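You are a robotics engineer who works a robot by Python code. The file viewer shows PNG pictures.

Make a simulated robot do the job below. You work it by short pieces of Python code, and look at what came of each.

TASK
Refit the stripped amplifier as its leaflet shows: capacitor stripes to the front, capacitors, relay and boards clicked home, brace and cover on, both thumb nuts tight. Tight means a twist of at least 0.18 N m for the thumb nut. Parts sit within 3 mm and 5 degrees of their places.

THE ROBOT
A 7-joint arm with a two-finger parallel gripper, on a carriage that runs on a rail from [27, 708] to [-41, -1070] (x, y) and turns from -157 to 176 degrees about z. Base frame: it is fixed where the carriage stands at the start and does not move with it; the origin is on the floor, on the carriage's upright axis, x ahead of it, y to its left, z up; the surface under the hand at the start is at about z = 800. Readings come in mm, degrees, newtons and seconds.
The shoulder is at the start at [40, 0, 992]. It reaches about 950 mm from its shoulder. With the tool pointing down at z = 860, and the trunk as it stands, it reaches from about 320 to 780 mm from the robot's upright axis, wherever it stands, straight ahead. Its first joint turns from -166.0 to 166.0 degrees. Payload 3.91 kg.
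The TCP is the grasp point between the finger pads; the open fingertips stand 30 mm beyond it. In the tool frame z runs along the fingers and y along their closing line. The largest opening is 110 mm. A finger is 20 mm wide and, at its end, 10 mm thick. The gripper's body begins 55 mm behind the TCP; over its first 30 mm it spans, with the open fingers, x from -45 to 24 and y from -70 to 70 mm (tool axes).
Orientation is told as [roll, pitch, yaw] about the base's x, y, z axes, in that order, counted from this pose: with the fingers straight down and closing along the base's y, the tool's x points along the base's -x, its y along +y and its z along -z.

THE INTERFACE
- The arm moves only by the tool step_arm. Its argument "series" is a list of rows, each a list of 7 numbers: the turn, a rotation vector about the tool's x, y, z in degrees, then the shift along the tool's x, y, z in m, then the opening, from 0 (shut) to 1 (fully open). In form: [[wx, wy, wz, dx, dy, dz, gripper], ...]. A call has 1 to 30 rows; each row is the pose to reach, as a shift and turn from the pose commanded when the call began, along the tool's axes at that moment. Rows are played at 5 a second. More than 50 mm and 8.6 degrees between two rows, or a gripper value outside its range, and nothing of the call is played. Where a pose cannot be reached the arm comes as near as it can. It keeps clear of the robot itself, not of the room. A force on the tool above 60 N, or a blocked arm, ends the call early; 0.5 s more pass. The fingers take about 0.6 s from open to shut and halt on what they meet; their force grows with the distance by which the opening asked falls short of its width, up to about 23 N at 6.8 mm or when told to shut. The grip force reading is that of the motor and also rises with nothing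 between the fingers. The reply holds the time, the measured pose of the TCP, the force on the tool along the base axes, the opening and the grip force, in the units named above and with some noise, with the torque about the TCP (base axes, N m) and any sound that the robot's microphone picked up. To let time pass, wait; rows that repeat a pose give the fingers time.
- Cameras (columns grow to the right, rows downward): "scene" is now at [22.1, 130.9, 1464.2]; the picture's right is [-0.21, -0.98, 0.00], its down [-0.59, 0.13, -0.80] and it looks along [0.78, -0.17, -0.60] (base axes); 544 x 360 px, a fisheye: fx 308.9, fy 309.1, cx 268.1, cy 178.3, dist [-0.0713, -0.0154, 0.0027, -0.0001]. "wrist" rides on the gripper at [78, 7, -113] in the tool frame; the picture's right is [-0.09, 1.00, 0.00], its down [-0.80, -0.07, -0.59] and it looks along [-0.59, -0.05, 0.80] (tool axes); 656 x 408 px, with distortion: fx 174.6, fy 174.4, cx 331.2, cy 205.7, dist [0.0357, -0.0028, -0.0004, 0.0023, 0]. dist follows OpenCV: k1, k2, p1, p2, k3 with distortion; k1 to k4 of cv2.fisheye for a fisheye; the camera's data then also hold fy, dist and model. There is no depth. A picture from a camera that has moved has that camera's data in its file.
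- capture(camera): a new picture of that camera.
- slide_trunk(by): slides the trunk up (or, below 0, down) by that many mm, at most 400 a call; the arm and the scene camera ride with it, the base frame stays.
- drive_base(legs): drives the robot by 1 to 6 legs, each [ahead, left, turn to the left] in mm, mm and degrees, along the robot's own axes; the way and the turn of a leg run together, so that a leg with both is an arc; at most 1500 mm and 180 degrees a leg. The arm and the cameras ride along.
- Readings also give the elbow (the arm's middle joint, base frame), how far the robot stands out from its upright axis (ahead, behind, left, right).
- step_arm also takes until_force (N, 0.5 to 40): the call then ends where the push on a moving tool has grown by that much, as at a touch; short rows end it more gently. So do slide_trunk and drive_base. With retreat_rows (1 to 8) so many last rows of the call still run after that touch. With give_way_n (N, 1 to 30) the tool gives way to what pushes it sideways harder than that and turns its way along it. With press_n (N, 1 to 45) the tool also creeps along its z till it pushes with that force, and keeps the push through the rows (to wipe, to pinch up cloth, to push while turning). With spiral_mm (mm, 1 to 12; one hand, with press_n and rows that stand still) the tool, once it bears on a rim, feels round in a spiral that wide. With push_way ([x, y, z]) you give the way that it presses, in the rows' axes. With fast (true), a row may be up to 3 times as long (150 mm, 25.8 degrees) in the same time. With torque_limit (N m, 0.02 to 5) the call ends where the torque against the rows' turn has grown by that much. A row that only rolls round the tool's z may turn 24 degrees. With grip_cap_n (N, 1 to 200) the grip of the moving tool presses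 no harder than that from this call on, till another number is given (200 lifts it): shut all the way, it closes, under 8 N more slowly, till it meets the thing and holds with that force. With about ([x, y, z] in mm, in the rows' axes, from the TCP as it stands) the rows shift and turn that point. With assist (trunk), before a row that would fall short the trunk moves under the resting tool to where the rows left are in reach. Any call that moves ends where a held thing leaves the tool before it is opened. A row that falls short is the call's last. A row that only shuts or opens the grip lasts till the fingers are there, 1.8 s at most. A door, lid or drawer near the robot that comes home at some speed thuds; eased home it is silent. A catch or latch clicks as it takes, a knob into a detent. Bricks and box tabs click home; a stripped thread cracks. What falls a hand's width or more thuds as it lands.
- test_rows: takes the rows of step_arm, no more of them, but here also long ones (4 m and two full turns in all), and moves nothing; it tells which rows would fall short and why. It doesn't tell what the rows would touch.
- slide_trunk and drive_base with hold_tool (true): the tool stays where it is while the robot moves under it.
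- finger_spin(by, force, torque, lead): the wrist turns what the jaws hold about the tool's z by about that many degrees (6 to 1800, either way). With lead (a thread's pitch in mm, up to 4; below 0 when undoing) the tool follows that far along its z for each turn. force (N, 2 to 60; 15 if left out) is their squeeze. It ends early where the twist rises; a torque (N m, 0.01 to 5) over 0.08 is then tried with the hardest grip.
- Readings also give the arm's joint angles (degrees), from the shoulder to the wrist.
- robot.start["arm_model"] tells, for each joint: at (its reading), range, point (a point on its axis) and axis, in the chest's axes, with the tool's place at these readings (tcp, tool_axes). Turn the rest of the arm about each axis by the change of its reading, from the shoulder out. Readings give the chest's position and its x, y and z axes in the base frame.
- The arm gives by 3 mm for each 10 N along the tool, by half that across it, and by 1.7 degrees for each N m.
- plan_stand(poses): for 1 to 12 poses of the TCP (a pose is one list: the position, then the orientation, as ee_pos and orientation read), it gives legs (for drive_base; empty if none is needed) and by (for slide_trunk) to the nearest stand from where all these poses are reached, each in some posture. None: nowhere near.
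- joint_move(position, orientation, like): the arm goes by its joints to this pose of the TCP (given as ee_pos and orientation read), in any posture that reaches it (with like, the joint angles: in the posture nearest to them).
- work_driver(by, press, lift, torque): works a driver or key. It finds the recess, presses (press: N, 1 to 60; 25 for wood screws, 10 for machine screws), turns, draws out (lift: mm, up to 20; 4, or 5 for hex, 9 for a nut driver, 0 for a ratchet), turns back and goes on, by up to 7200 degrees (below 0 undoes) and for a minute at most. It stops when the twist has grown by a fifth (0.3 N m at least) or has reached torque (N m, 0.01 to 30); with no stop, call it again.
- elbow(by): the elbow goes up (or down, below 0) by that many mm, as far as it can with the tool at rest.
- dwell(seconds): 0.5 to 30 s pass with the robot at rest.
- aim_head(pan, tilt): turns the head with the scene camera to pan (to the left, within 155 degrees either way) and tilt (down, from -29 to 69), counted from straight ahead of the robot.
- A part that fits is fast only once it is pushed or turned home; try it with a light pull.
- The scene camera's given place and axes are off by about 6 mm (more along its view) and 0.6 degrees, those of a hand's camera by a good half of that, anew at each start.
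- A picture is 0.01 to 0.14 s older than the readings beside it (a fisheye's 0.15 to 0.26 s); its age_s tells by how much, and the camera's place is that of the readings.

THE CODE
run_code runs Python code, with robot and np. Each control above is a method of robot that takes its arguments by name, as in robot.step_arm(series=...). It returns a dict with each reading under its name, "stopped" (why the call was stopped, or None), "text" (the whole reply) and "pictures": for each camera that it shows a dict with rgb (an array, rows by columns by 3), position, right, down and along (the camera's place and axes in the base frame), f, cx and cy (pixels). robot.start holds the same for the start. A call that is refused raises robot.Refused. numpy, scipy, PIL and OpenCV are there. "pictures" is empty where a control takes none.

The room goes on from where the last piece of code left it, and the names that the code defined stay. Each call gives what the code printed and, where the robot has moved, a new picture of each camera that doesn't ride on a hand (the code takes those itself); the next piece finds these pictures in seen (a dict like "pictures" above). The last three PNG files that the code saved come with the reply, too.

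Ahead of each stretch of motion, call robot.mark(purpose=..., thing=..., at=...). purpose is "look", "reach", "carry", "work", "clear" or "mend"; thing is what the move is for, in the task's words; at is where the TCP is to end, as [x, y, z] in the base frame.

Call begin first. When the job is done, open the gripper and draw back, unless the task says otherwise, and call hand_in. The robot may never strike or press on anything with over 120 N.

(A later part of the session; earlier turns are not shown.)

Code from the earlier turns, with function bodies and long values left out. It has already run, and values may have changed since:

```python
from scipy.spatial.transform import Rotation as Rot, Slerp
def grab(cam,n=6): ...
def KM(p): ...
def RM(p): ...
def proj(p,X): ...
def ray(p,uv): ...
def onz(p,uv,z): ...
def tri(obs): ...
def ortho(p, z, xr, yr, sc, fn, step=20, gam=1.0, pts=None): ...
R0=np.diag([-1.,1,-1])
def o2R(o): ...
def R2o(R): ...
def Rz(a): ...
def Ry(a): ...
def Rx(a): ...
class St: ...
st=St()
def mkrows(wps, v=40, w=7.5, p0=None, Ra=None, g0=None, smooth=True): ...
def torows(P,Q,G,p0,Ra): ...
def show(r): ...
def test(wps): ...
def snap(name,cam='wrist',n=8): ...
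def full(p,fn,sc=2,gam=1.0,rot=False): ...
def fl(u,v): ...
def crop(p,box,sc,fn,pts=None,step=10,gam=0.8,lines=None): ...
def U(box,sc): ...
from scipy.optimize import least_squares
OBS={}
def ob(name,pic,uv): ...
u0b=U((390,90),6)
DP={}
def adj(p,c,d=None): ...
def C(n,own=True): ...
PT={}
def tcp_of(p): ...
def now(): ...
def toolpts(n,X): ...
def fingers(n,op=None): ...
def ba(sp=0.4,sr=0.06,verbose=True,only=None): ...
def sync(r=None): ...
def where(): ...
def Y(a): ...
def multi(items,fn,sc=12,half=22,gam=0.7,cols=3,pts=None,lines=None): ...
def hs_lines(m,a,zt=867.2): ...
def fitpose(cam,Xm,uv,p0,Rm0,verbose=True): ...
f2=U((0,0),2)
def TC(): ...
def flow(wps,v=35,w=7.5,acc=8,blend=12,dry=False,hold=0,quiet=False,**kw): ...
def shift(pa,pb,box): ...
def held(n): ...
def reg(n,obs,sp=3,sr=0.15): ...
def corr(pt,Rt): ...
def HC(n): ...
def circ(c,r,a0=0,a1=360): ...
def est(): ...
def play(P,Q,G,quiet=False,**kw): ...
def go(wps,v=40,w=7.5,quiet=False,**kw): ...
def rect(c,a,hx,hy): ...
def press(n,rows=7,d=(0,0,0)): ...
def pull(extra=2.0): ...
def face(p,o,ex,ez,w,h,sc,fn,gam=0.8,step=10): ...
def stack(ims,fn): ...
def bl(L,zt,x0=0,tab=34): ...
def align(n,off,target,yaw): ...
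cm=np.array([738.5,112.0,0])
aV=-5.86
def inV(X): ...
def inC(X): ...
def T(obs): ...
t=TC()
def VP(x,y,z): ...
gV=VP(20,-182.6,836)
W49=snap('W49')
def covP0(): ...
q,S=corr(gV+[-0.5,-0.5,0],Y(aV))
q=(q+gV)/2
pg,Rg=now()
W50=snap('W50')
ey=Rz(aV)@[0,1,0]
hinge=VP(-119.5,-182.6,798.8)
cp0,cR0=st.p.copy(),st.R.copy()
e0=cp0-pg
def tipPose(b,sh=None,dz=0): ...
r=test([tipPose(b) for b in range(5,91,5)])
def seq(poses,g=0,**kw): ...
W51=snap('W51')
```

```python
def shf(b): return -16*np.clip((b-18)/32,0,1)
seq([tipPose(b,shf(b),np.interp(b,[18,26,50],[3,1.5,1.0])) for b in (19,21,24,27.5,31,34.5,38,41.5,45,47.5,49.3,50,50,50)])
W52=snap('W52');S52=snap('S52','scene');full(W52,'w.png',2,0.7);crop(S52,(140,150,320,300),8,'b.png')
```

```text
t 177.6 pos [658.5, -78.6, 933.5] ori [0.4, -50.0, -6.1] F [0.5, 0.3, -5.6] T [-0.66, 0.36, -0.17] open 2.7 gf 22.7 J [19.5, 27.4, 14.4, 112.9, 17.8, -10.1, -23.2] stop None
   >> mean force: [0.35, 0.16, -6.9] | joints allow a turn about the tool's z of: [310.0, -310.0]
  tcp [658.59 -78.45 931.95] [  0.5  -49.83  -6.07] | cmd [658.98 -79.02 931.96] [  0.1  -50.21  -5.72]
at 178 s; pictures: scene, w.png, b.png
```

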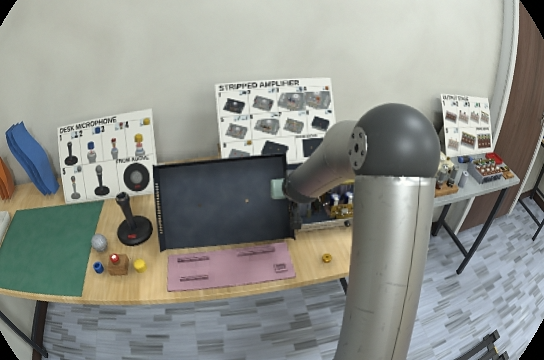

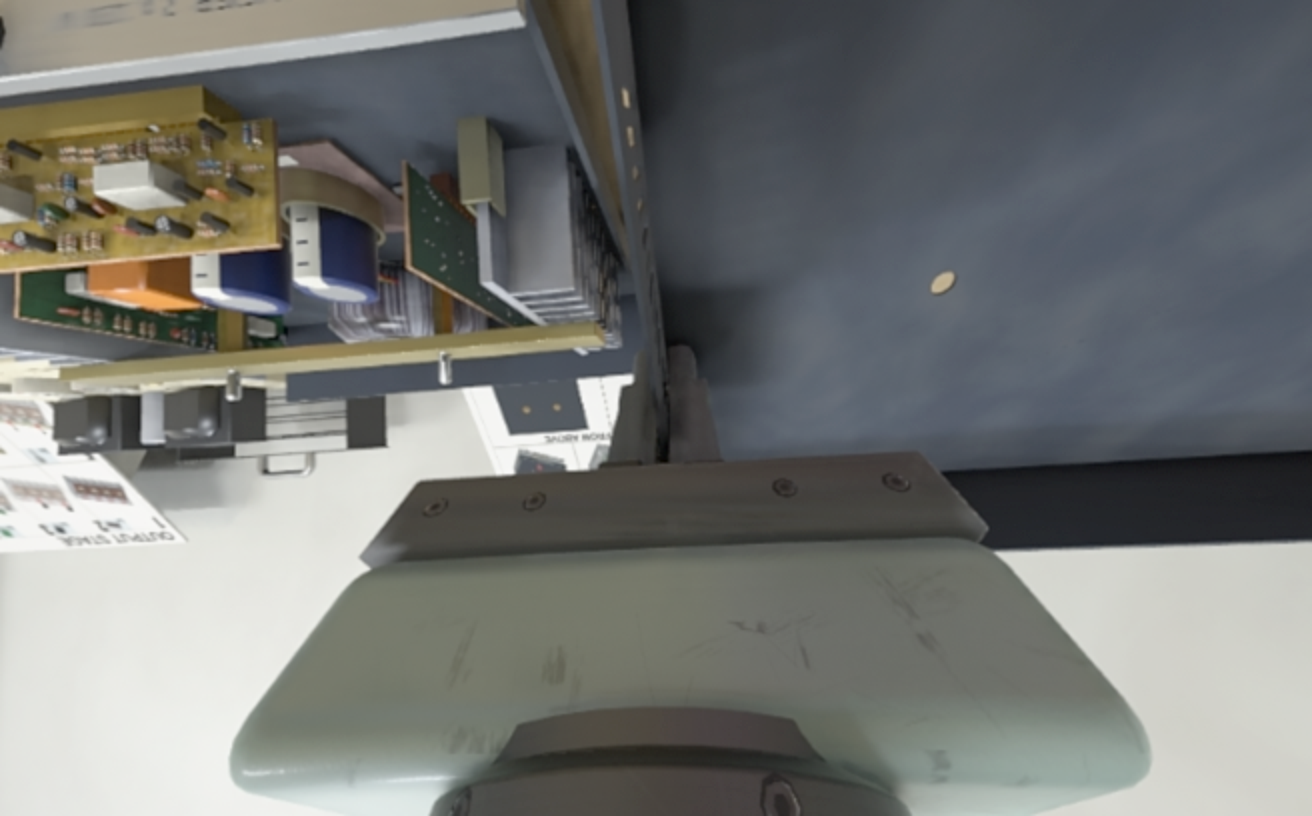

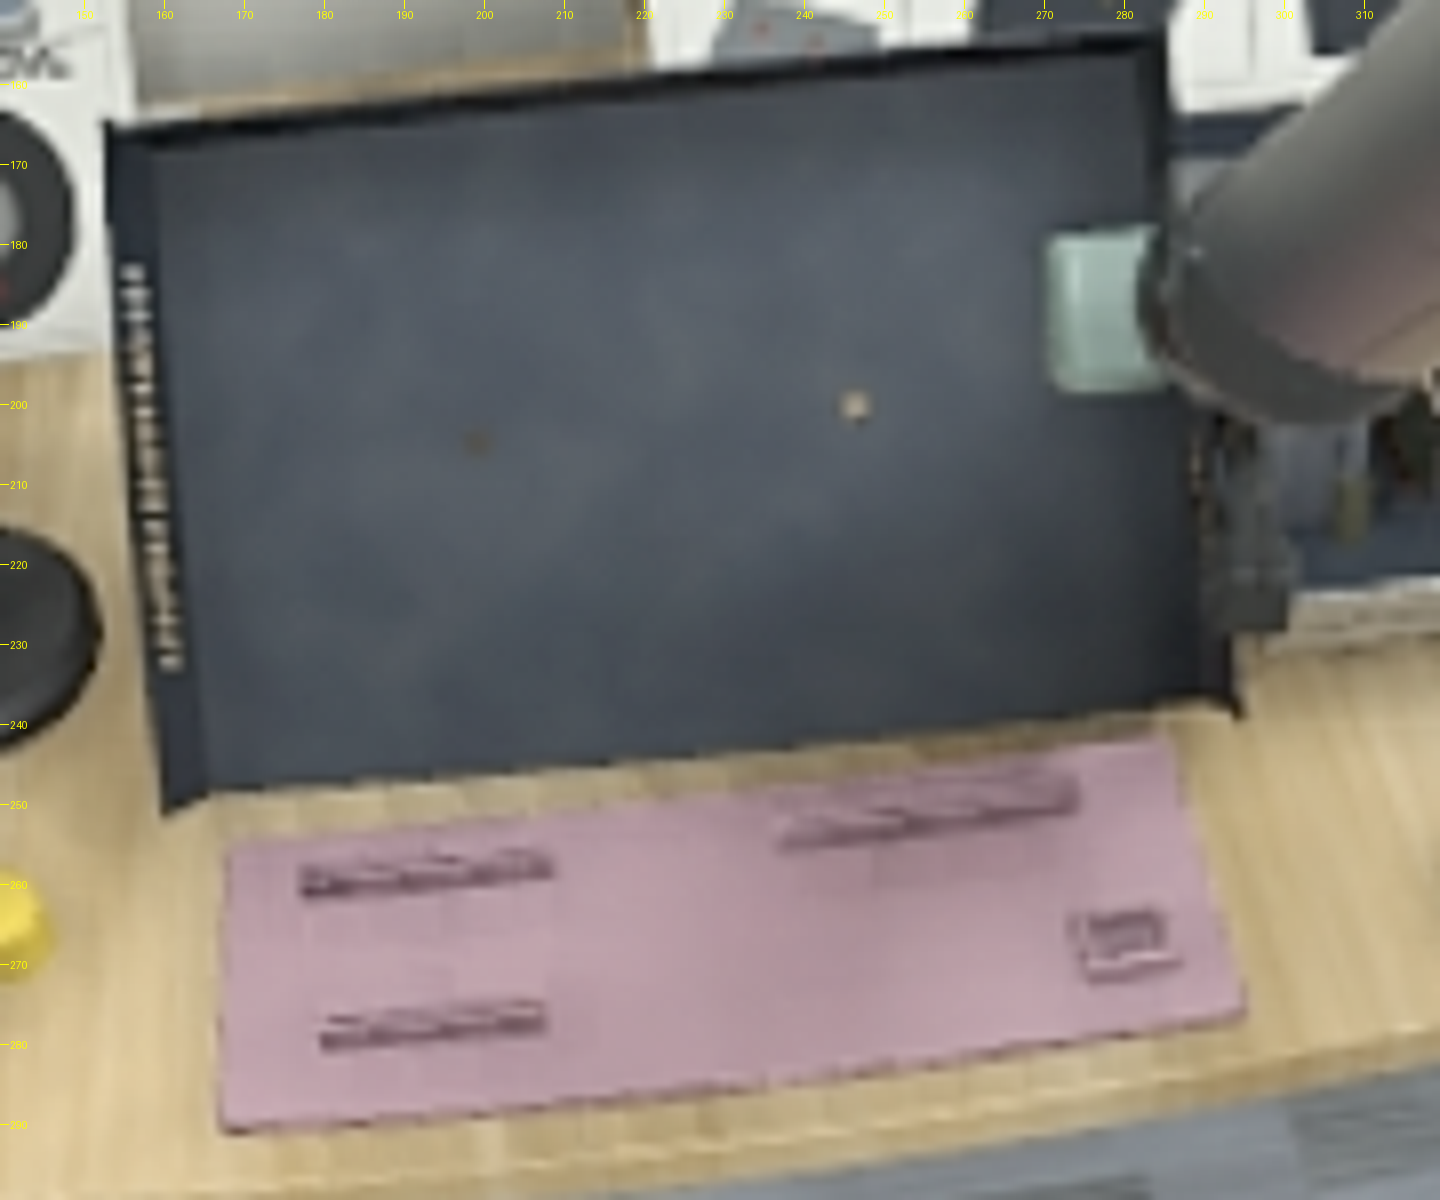

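```python
ob('matBR','W39',f2(596,124));ob('matBR','W27',f2(487,262));ob('matFR','W39',f2(875,90));ob('matFR','W27',f2(719,245));ob('matFR','W23',f2(497,243));ob('matFR','W0',u0b(108,178))
ob('matBL','W36',f2(708,163));ob('matBL','W10',f2(1064,198));ob('matBL','W3',fl(466,751));ob('matFL','W36',f2(457,186));ob('matFL','W23',f2(1103,301));ob('matFL','W0',u0b(1294,104))
ob('nutL','W0',(357.6,143.2));ob('nutL','W23',f2(323,301));ob('nutL','W46',f2(949,415));ob('nutL','W48',f2(981,439))
ob('nutR','W0',(315.8,138));ob('nutR','W23',f2(125,255));ob('nutR','W46',f2(1021,318));ob('nutR','W48',f2(1069,337));ob('nutR','W41',f2(934,369));ob('nutR','W43',f2(793,436))
for k,v in dict(pcbFR=(391.8,64.4),bolt=(276.7,165.4),spot2=(418.6,199.5)).items(): ob(k,'W46',v)
ob('bolt','W48',f2(541,355));ob('pcbFR','W48',f2(807.5,126));ob('hR','W43',f2(649,191));ob('hL','W43',f2(673.5,450));ob('pcbFR','W43',f2(394,218));ob('pcbBR','W43',f2(236,222))
nm=['matBR','matFR','matBL','matFL','nutL','nutR','covHoleR','spot4','bolt','markL','hL','covNL_bot']
bk0=multi([(C('S0'),PT[n]) for n in nm],'a.png',sc=12,half=11,cols=6,pts=[PT[n] if n in PT else [0,0,0] for n in nm],gam=0.8) if all(n in PT for n in nm) else None
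ba(sp=0.9,sr=0.08,only=('mat','nut'),verbose=False)
for k in nm: print(k,PT[k])
bk0=multi([(C('S0'),PT[n]) for n in nm],'a.png',sc=12,half=11,cols=6,pts=[PT[n] for n in nm],gam=0.8)
nm2=['matBR','matFR','matBL','matFL','nutL','spot4']
bk1=multi([(C('S52'),PT[n]) for n in nm2],'b.png',sc=12,half=11,cols=6,pts=[PT[n] for n in nm2],gam=0.8)
```

```text
calW [ 0.   -0.12 -0.17 -0.41 -1.05  1.79] +- [0.05 0.04 0.05 0.22 0.3  0.52] calS [-0. -0. -0.  0. -0.  0.]
finger err [0.76 0.42] [-0.    0.25]
matBR [578.06 -57.15 802.59]
matFR [454.25 -50.54 803.31]
matBL [595.65 281.62 805.18]
matFL [471.76 288.44 804.68]
nutL [ 488.11 -149.5   813.3 ]
nutR [ 469.98 -232.21  814.88]
covHoleR [731.6   44.01 800.12]
spot4 [576.7  315.54 798.55]
bolt [ 770.6  -293.69  866.12]
markL [ 647.7  -238.73  815.08]
hL [ 539.1  -222.95  807.13]
covNL_bot [638.34 306.85 799.84]
at 178 s; pictures: a.png, b.png
```

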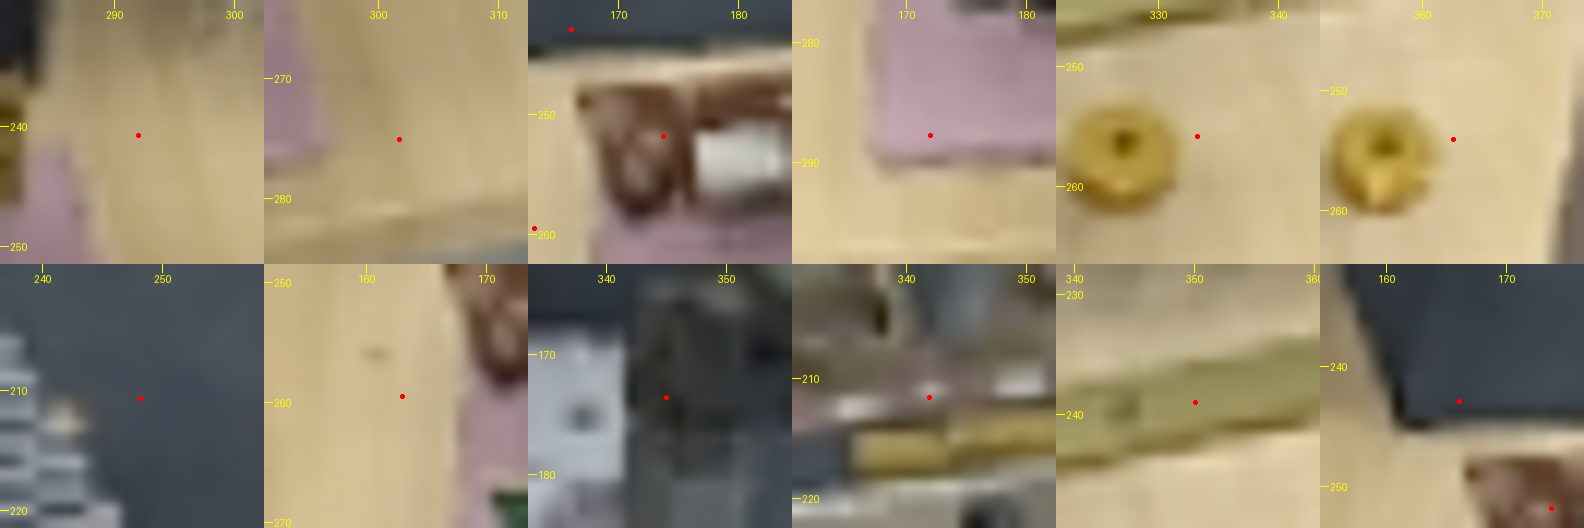

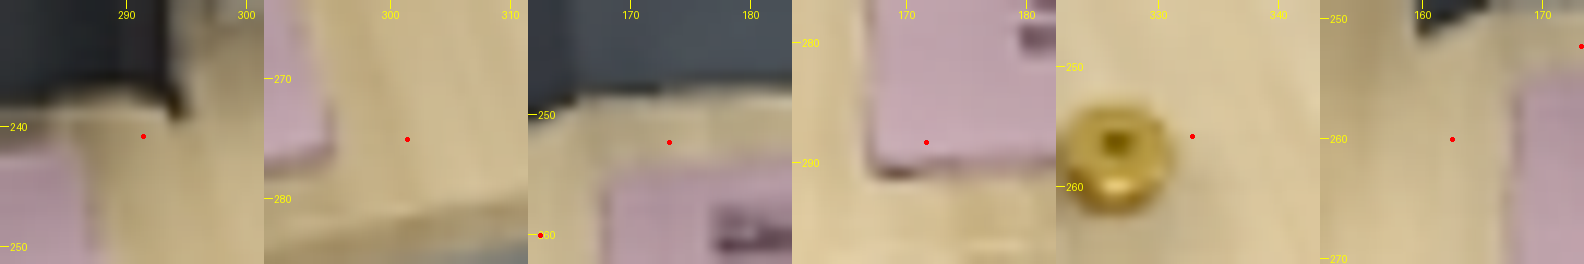

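```python
for k,q in dict(matBR=(68,143),matFR=(332,155),matFL=(872,164),nutL=(1124,141),nutR=(1386,146),covHoleR=(64,419),bolt=(583,417),markL=(852,408),hL=(1123,409),covNL_bot=(1400,430)).items(): ob(k,'S0',bk0(*q))
ob('markR','S0',bk0(1019,380));ob('cap1','S0',(236,262.6));ob('cap2','S0',(258,260));ob('spot2','S0',(322.8,237))
for k,q in dict(matBR=(72,142),matFR=(336,153),matBL=(603,170),matFL=(868,166),nutL=(1117,143)).items(): ob(k,'S52',bk1(*q))
u36=U((215,160),9)
for k,q in dict(hL=(553,831),hR=(973,757),bolt=(591,202),markL=(519,565),markR=(661,544),spot2=(362,798),keyRed=(322,410)).items(): ob(k,'S36',u36(*q))
ba(sp=0.9,sr=0.08,only=('mat','nut'),verbose=False);print(DP['S0'],DP['S52'],DP['S36'])
us=U((140,150),8)
# cover frame V (as lying at start): x away, y left, z up from outer face of top plate
def Rb(b): return Rot.from_rotvec(-np.radians(b)*ey).as_matrix()
def fitcov(obs,p0,Rm0):
    def f(x):
        R=Rot.from_rotvec(np.radians(x[:3])).as_matrix()@Rm0
        return np.concatenate([(proj(c,np.array(X)@R.T+x[3:])[0]-uv) for c,X,uv in obs])
    s=least_squares(f,np.r_[0,0,0,p0]);R=Rot.from_rotvec(np.radians(s.x[:3])).as_matrix()@Rm0
    print('cover',s.x[3:],Rot.from_matrix(R).as_euler('yxz',degrees=True),'(pitch,roll,yaw) res',np.abs(s.fun).mean().round(2),np.abs(s.fun).max().round(2));return s.x[3:],R
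cs=C('S52');cw=C('W52')
pc,Rc=fitcov([(cs,[0,68,2],us(479,442)),(cs,[0,-68,2],us(855,406)),(cs,[-120,183,73.5],us(163,819)),(cs,[-120,-183,73.5],us(1244,721)),(cs,[120,183,73.5],us(103,118)),(cs,[-120,182,0],us(210,796)),(cw,[0,-68,1.3],f2(944,283))],[690,100,890],Rb(50)@Rz(aV))
for X in([-120,183.5,0],[-120,-183.5,0]): print(pc+Rc@X)
```

```text
calW [ 0.01 -0.12 -0.17 -0.41 -1.03  1.83] +- [0.05 0.04 0.05 0.22 0.3  0.52] calS [ 0.29  0.99  0.59  4.26 -0.15 -3.17]
finger err [0.75 0.42] [0.   0.25]
[ 0.02 -0.02 -0.   -0.03  0.17  0.04] [-0.    0.02 -0.   -0.08 -0.04 -0.03] [-0.02 -0.   -0.01  0.05 -0.19  0.03]
cover [687.59 100.46 889.17] [-46.66  -0.95  -5.49] (pitch,roll,yaw) res 0.24 0.47
[623.03 289.54 798.88]
[587.93 -75.73 804.93]
at 178 s; pictures: none, as the robot has not moved
```

```python
def fitcov(obs,lines,p0,Rm0,prior=None,quiet=False):
    L=[(c['position'],ray(c,uv),np.array(A,float),np.array(Bb,float),c['f']) for c,A,Bb,uv in lines]
    def f(x):
        R=Rot.from_rotvec(np.radians(x[:3])).as_matrix()@Rm0
        o=[(proj(c,np.array(X)@R.T+x[3:])[0]-uv) for c,X,uv in obs]
        for cp,d,A,Bb,ff in L:
            n=np.cross(R@A+x[3:]-cp,R@Bb+x[3:]-cp);o.append(d@n/np.linalg.norm(n)*ff)
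        if prior: o+=[x[:3]/prior[0]*0.3,(x[3:]-p0)/prior[1]*0.3]
        return np.concatenate(o)
    s=least_squares(f,np.r_[0,0,0,p0],loss='soft_l1',f_scale=0.6);R=Rot.from_rotvec(np.radians(s.x[:3])).as_matrix()@Rm0
    sd=np.sqrt(np.diag(np.linalg.pinv(s.jac.T@s.jac)))*0.3
    if not quiet: print('cover',s.x[3:],Rot.from_matrix(R).as_euler('yxz',degrees=True),'res',np.abs(s.fun).mean().round(2),np.abs(s.fun).max().round(2),'sd',sd)
    return s.x[3:],R
for n,h,j,t_,wl in(('W50',(940,291.5),[(960,481),(1310,468)],[(965,562),(1310,558)],[(607,1),(647,345)]),('W51',(942,289),[(960,476),(1310,460)],[(975,557),(1310,550)],[(605,1),(647,345)]),('W52',(944,283),[(950,470),(1310,451)],[(990,549),(1310,540)],[(592,1),(627,255)])):
    c=HC(n)
    p_,R_=fitcov([(c,[0,-68,1.3],f2(*h))],[(c,[117.6,-183,2.4],[117.6,183,2.4],[f2(*q) for q in j]),(c,[117.6,-183,53],[117.6,183,53],[f2(*q) for q in t_]),(c,[-120,-183.7,73.5],[120,-183.7,73.5],[f2(*q) for q in wl])],np.array([-20,182.6,-39]),np.eye(3),prior=(5,10))
    print('  tcp in cover frame',R_.T@-p_)
```

```text
cover [-19.99 182.83 -38.99] [ 0.77  0.11 -0.44] res 0.03 0.15 sd [0.28 0.35 0.23 0.29 0.4  0.41]
  tcp in cover frame [  20.87 -182.59   39.63]
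cover [-21.54 182.56 -38.61] [ 2.23 -0.32 -0.26] res 0.04 0.15 sd [0.28 0.34 0.23 0.28 0.4  0.4 ]
  tcp in cover frame [  20.9  -182.67   38.44]
cover [-24.64 180.68 -36.86] [ 4.5  -0.79 -0.42] res 0.13 0.45 sd [0.35 0.42 0.35 0.31 0.56 0.48]
  tcp in cover frame [  23.18 -180.98   36.32]
at 178 s; pictures: none, as the robot has not moved
```

```python
r=robot.dwell(seconds=2);show(r);st.last=r
W53=snap('W53');print(shift(W52,W53,(460,130,484,154)),shift(W52,W53,(296,30,330,100)))
```

```text
t 179.6 pos [658.6, -78.6, 933.5] ori [0.4, -50.0, -6.0] F [-0.4, 0.3, -7.2] T [-0.67, 0.36, -0.1] open 2.7 gf 22.4 J [19.5, 27.4, 14.4, 112.9, 17.8, -10.1, -23.1] stop None
   >> mean force: [0.21, 0.56, -6.75]
(np.float64(0.03), np.float64(0.07), np.float32(1.0)) (np.float64(0.1), np.float64(-0.02), np.float32(1.0))
at 180 s; pictures: scene
```

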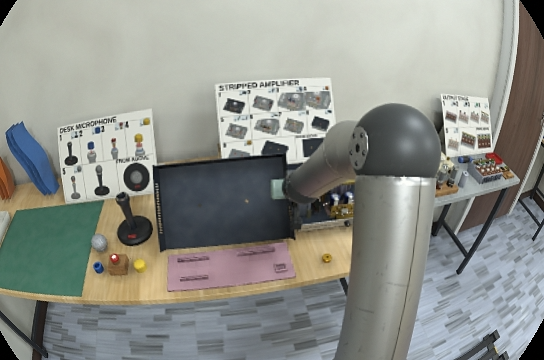

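```python
p,R=now();Hh=R@R0;pc2=p+Hh@p_;Rc2=Hh@R_
print(pc2,Rot.from_matrix(Rc2).as_euler('yxz',degrees=True),[pc2+Rc2@X for X in([-120,183.5,0],[-120,-183.5,0])])
h2=np.array([588.5,-75.7,804.5]);cp1,cR1=st.p.copy(),st.R.copy()
def tip2(db,d): return h2+Rb(db)@(cp1-h2)+np.array(d),Rb(db)@cR1
seq([tip2(b,np.array([2,0,-4.5])*min(1,(b+2)/14)) for b in (0.5,2,4.5,7.5,11,14.5,18,21,23.5,25,26,26,26)])
W54=snap('W54');S54=snap('S54','scene');full(W54,'w.png',2,0.7);crop(S54,(130,150,320,300),8,'b.png')
```

```text
[688.86 100.32 890.34] [-45.3    0.12  -6.54] [array([625.91, 292.4 , 805.41]), array([584.13, -72.21, 804.67])]
t 182.4 pos [598.9, -70.6, 946.0] ori [0.5, -76.4, -6.3] F [-0.4, 1.1, -6.2] T [-0.48, 0.25, 0.02] open 2.4 gf 23.2 J [29.8, 28.0, 24.4, 133.1, 0.0, -55.1, -11.4] stop None
   >> mean force: [-0.18, 1.0, -6.73] | joints allow a turn about the tool's z of: [290.0, -290.0]
  tcp [599.09 -72.43 946.08] [  0.35 -76.36  -5.89] | cmd [598.31 -72.59 945.44] [ -0.16 -76.21  -5.48]
at 182 s; pictures: scene, w.png, b.png
```

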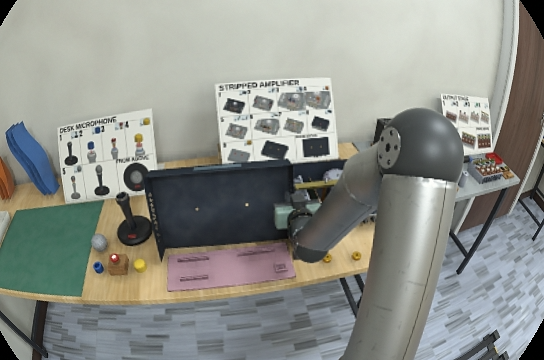

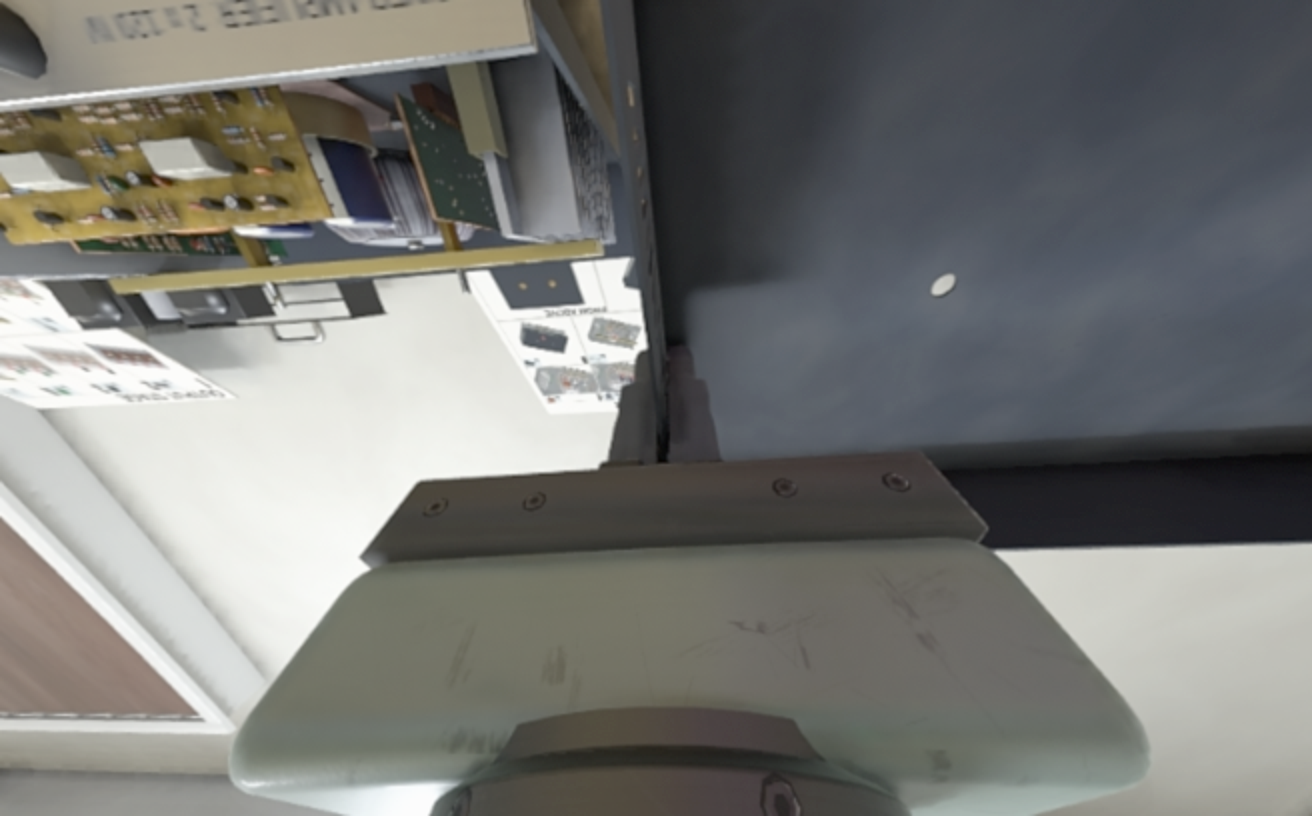

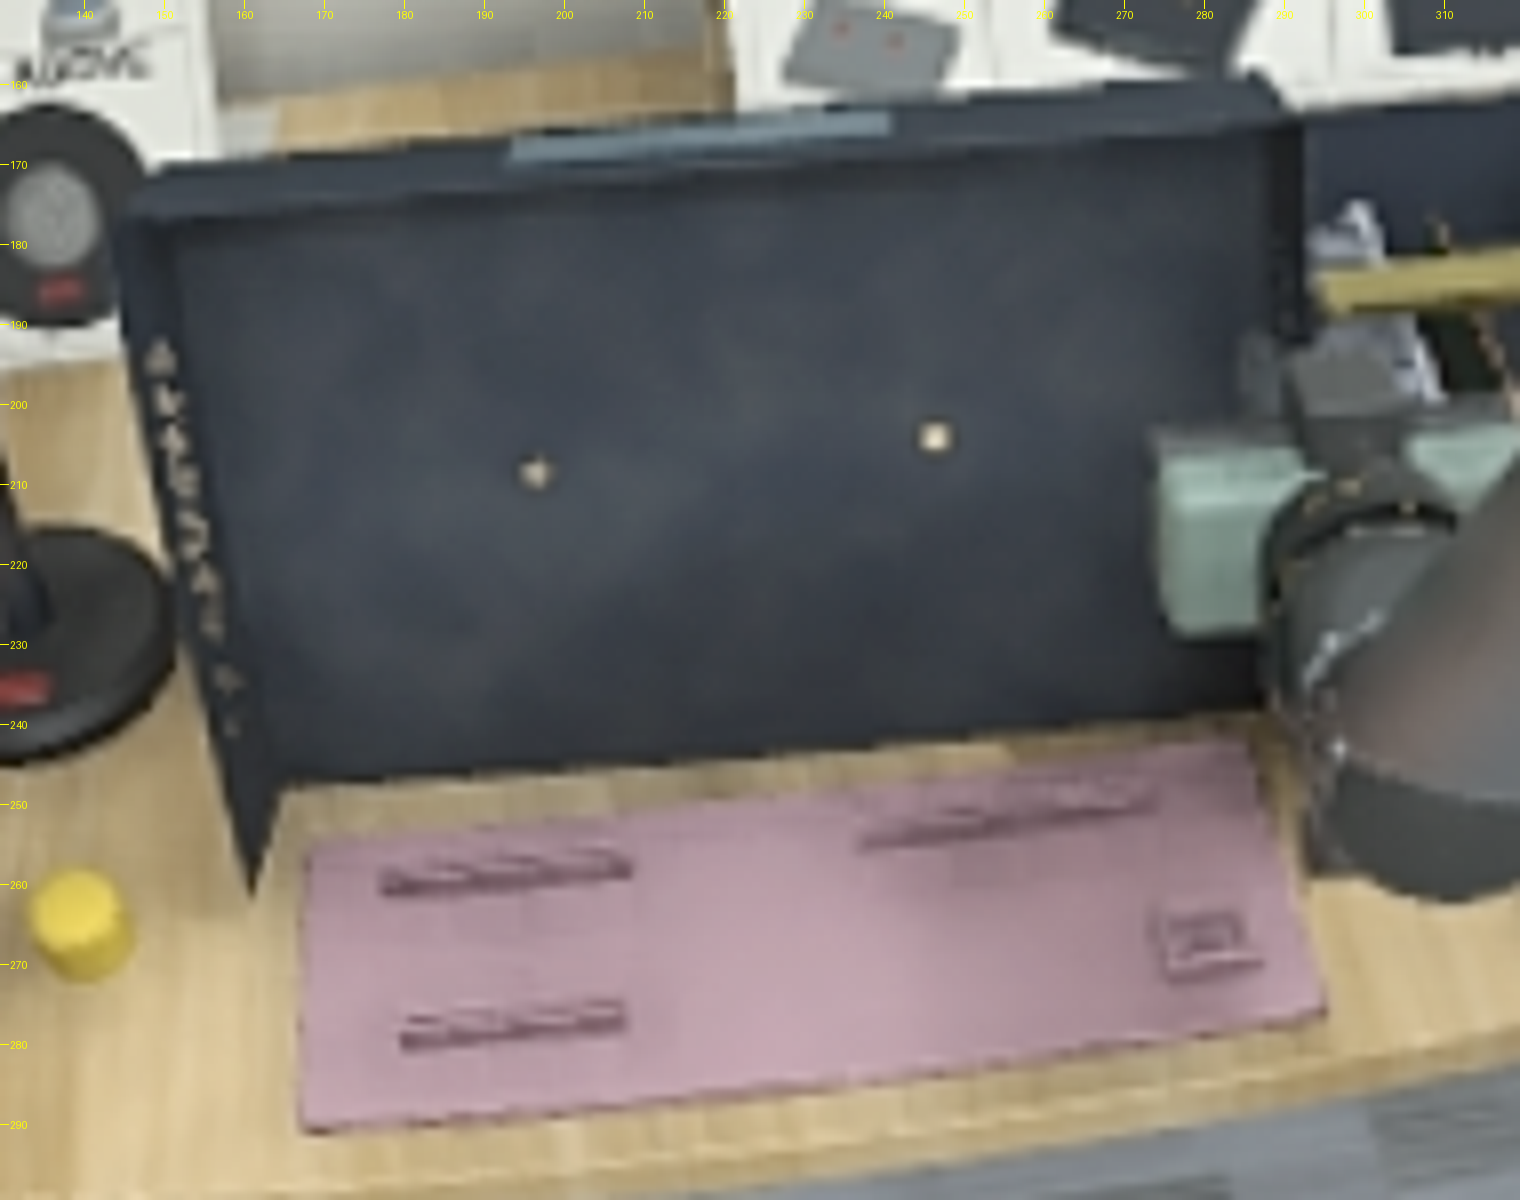

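```python
us=U((130,150),8);cs=C('S54');cw=C('W54')
pc,Rc=fitcov([(cs,[0,68,1.3],us(536,473)),(cs,[0,-68,1.3],us(934,437)),(cs,[-120,183,73.5],us(253,903)),(cs,[120,183.7,0],us(152,166)),(cs,[120,-183.7,0],us(1262,71)),(cs,[-120,181.5,2],us(283,790)),(cw,[0,-68,1.3],f2(944,285.5))],
 [(cw,[117.6,-183,2.4],[117.6,183,2.4],[f2(950,471),f2(1310,452)]),(cw,[117.6,-183,53],[117.6,183,53],[f2(990,549),f2(1310,541)]),(cw,[-120,-183.7,73.5],[120,-183.7,73.5],[f2(600,1),f2(630,255)]),(cs,[-120,-183,1],[-120,183,1],[us(1250,712),us(800,752)])],[646,105,917],Rb(72)@Rz(aV))
print([pc+Rc@X for X in([-120,183.5,0],[-120,-183.5,0],[-120,181.5,73.5],[-120,-181.5,73.5])])
h2=pc+Rc@[-120,-183.5,0];cp1,cR1=st.p.copy(),st.R.copy()
test([tip2(b,[0,0,0]) for b in(6,12,18,20)])
```

```text
cover [647.72 106.7  913.92] [-72.44  -0.32  -5.32] res 0.44 1.41 sd [0.16 0.28 0.18 0.36 0.23 0.29]
[array([628.64, 292.12, 798.48]), array([594.61, -73.29, 800.53]), array([558.69, 296.75, 820.66]), array([525.03, -64.68, 822.69])]
every row is in reach
at 182 s; pictures: scene
```

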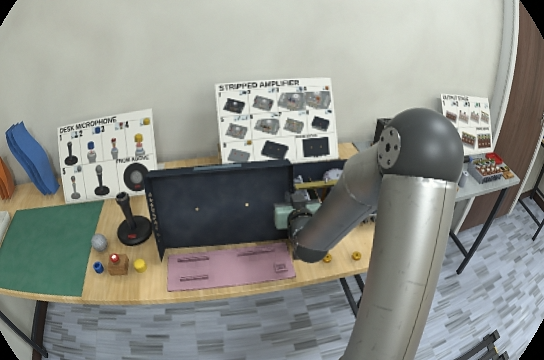

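```python
h2[0]-=2
seq([tip2(b,np.array([0,0,-3.5])*min(1,(b+2)/14)) for b in (0.5,2,4.5,7.5,10.5,13,15,16.5,17.4,17.8,17.8,17.8)])
W55=snap('W55');S55=snap('S55','scene');full(W55,'w.png',2,0.7);crop(S55,(120,150,310,300),8,'b.png')
```

```text
t 184.9 pos [556.7, -66.3, 942.0] ori [178.9, -86.0, 175.6] F [2.8, -1.8, 8.2] T [-0.26, 0.46, 0.32] open 2.4 gf 22.8 J [29.4, 37.4, 22.3, 140.3, -6.9, -88.1, -12.6] stop None
   >> mean force: [2.62, -1.21, 8.3] | joints allow a turn about the tool's z of: [280.0, -280.0]
  tcp [555.36 -68.39 940.29] [177.57 -86.03 176.97] | cmd [553.97 -68.04 936.72] [-178.5   -85.99  172.85]
at 185 s; pictures: scene, w.png, b.png
```

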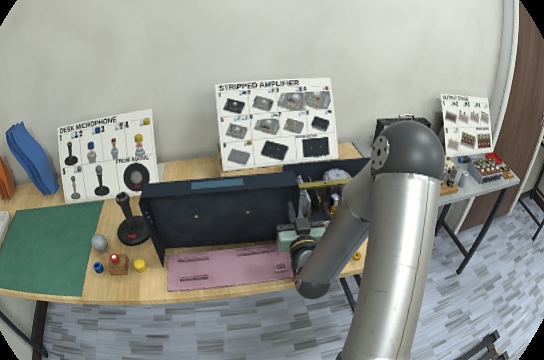

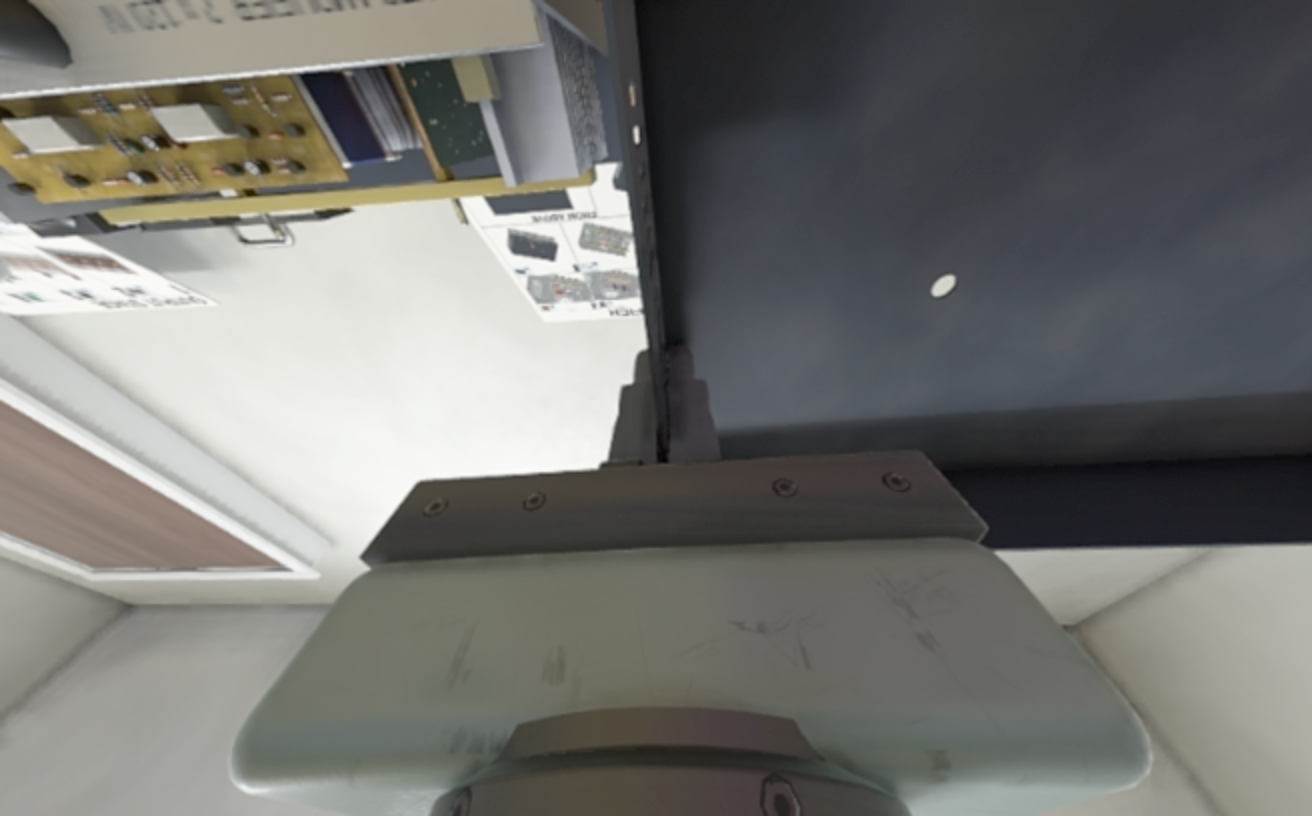

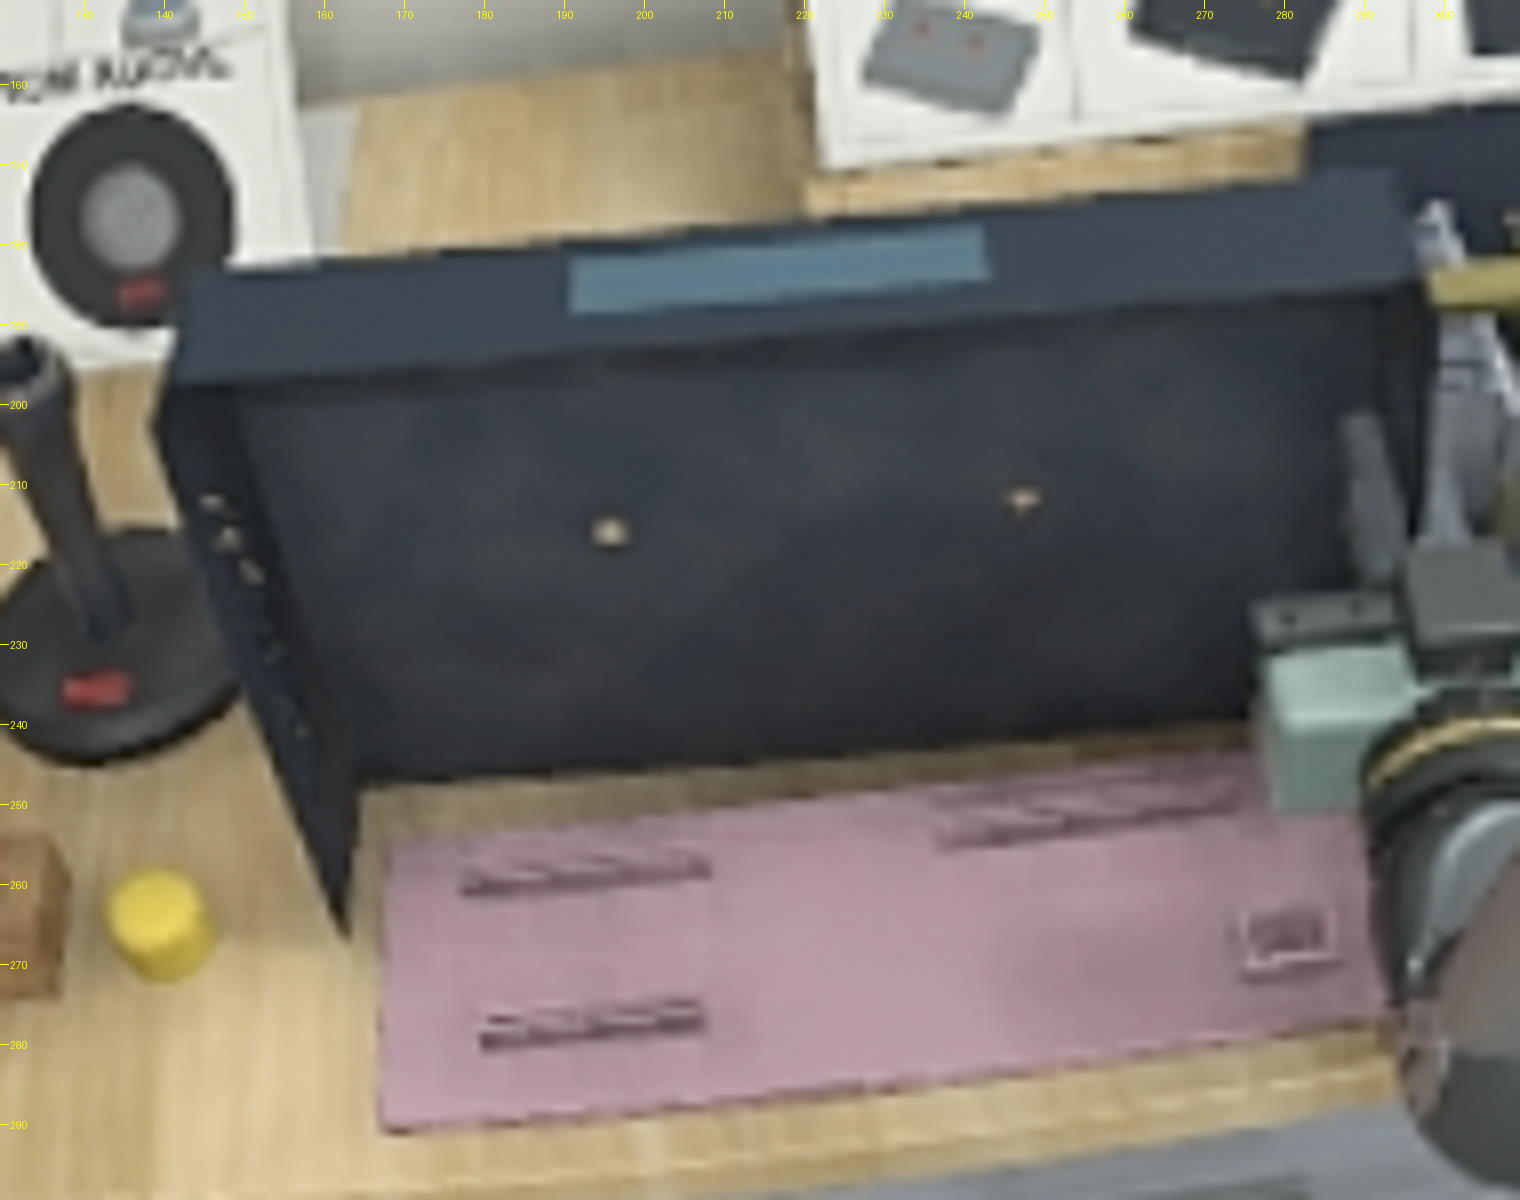

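```python
robot.mark(purpose='clear',thing='cover',at=[480,-62,1090])
q=st.p+[1.0,-0.3,3.6]
seq([(q,st.R)])
go([(q,None,20)])
W56=snap('W56');S56=snap('S56','scene');print(shift(W55,W56,(460,130,484,154)),shift(S55,S56,(185,175,250,192)))
ex=Rz(-5.3)@[1,0,0];p0=st.p.copy()
def PY(pitch,yaw): return Rz(yaw)@Ry(-pitch)@R0
top=np.array([584.5,112,1039.])
wps=[(p0-ex*30+[0,0,12],PY(84,-5.3),22),(p0-ex*78+[0,0,48],PY(58,-5.3),26),(p0-ex*78+[0,0,150],PY(25,-5.3),45),(top+[-10,-40,62],Y(-80),72),(top+[0,0,52],Y(-95.3),72)]
P,Q,G=flow(wps,v=35,w=8.2,acc=10,dry=True);print(len(P));test(list(zip(P,Q))[:30])
```

```text
t 185.6 pos [556.5, -66.1, 942.4] ori [179.6, -86.1, 174.8] F [-0.6, 0.0, -5.9] T [-0.17, 0.42, 0.07] open 2.4 gf 22.8 J [29.3, 37.1, 22.4, 140.4, -6.6, -87.9, -12.7] stop None
   >> joints allow a turn about the tool's z of: [280.0, -280.0]
  tcp [554.8  -66.64 941.23] [-179.93  -86.13  174.38] | cmd [554.97 -68.34 940.32] [-178.5   -85.99  172.85]
t 186.8 pos [555.5, -68.0, 940.8] ori [180.0, -85.7, 174.4] F [0.2, 1.0, -0.8] T [0.02, 0.01, -0.04] open 20.5 gf 0.0 J [30.2, 37.8, 23.1, 140.3, -7.2, -88.4, -13.3] stop None
   >> mean force: [-0.12, -0.29, -0.85] | joints allow a turn about the tool's z of: [280.0, -280.0]
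  tcp [554.48 -68.85 939.63] [178.58 -85.81 175.81] | cmd [554.97 -68.34 940.32] [-178.5   -85.99  172.85]
(np.float64(1.74), np.float64(-1.05), np.float32(0.99)) (np.float64(-0.5), np.float64(-0.12), np.float32(0.99))
23
would fall short: row 4, 5, 6, 8 (row 4: joint 4 at its end (1 is at the shoulder); short by 21.0 mm and 8.0 degrees; another posture of the arm reaches the last pose; with assist the robot looks for a place from which the rows are in reach)
at 187 s; pictures: scene
```

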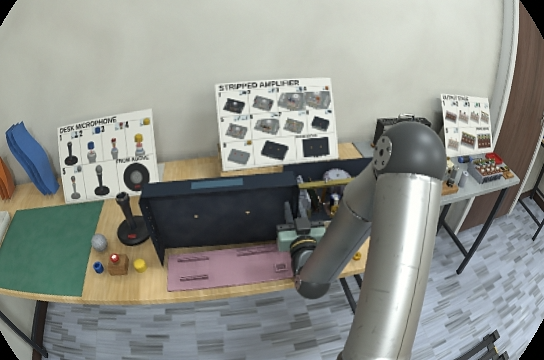

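```python
crop(S56,(120,150,310,300),8,'b.png')
us=U((120,150),8);cs=C('S56');cw=C('W56');sh=np.array([-0.5,-0.12])
reg('S56',dict(matFL=np.array(OBS['matFL']['S52'])+np.array(shift(S52,S56,(160,275,215,295))[:2],float),matBL=np.array(OBS['matBL']['S52'])+np.array(shift(S52,S56,(170,255,215,268))[:2],float)),1,0.1);cs=C('S56')
pc,Rc=fitcov([(cs,[0,68,1.3],us(610,532)+sh),(cs,[0,-68,1.3],us(1022,499)+sh),(cs,[-120,183,73.5],us(345,945)+sh),(cs,[120,-183.7,0],us(1393,168)+sh),(cs,[-120,181.5,2],us(360,791)+sh),(cs,[120,183.7,73.5],us(152,425)+sh),(cw,[0,-68,1.3],np.array(f2(944,286))+[1.74,-1.05])],
 [(cs,[-120,-183,2],[-120,183,2],[us(1250,719)+sh,us(800,757)+sh]),(cs,[120,-183,0],[120,183,0],[us(300,258)+sh,us(1250,180)+sh])],[611,108,919],Rb(90)@Rz(aV))
print([pc+Rc@X for X in([-120,183.5,0],[-120,-183.5,0],[-120,181.5,73.5],[-120,-181.5,73.5],[120,0,26.5])])
top=pc+Rc@[120,0,26.5];top[2]=1038.8
wps=[(p0-ex*12+[0,0,18],PY(72,-5.3),22),(p0-ex*58+[0,0,58],PY(45,-5.3),26),(p0-ex*62+[0,0,155],PY(28,-5.3),40),(top+[-15,-50,62],Y(-72),72),(top+[0,0,52],Y(-95.3),72)]
P,Q,G=flow(wps,v=35,w=8.2,acc=10,dry=True,blend=8);print(len(P));test(list(zip(P,Q))[:30])
```

```text
S56 reg [-0.01  0.01 -0.02 -0.06 -0.1  -0.02] res 0.12 0.17
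cover [611.59 110.89 919.9 ] [-90.46   0.62  -4.62] res 0.15 0.53 sd [0.18 0.21 0.24 0.38 0.23 0.3 ]
[array([627.44, 295.  , 801.9 ]), array([597.86, -70.78, 797.93]), array([554.02, 298.94, 801.29]), array([524.76, -62.86, 797.37]), array([ 584.13,  111.81, 1039.68])]
23
every row is in reach
at 187 s; pictures: scene, b.png
```

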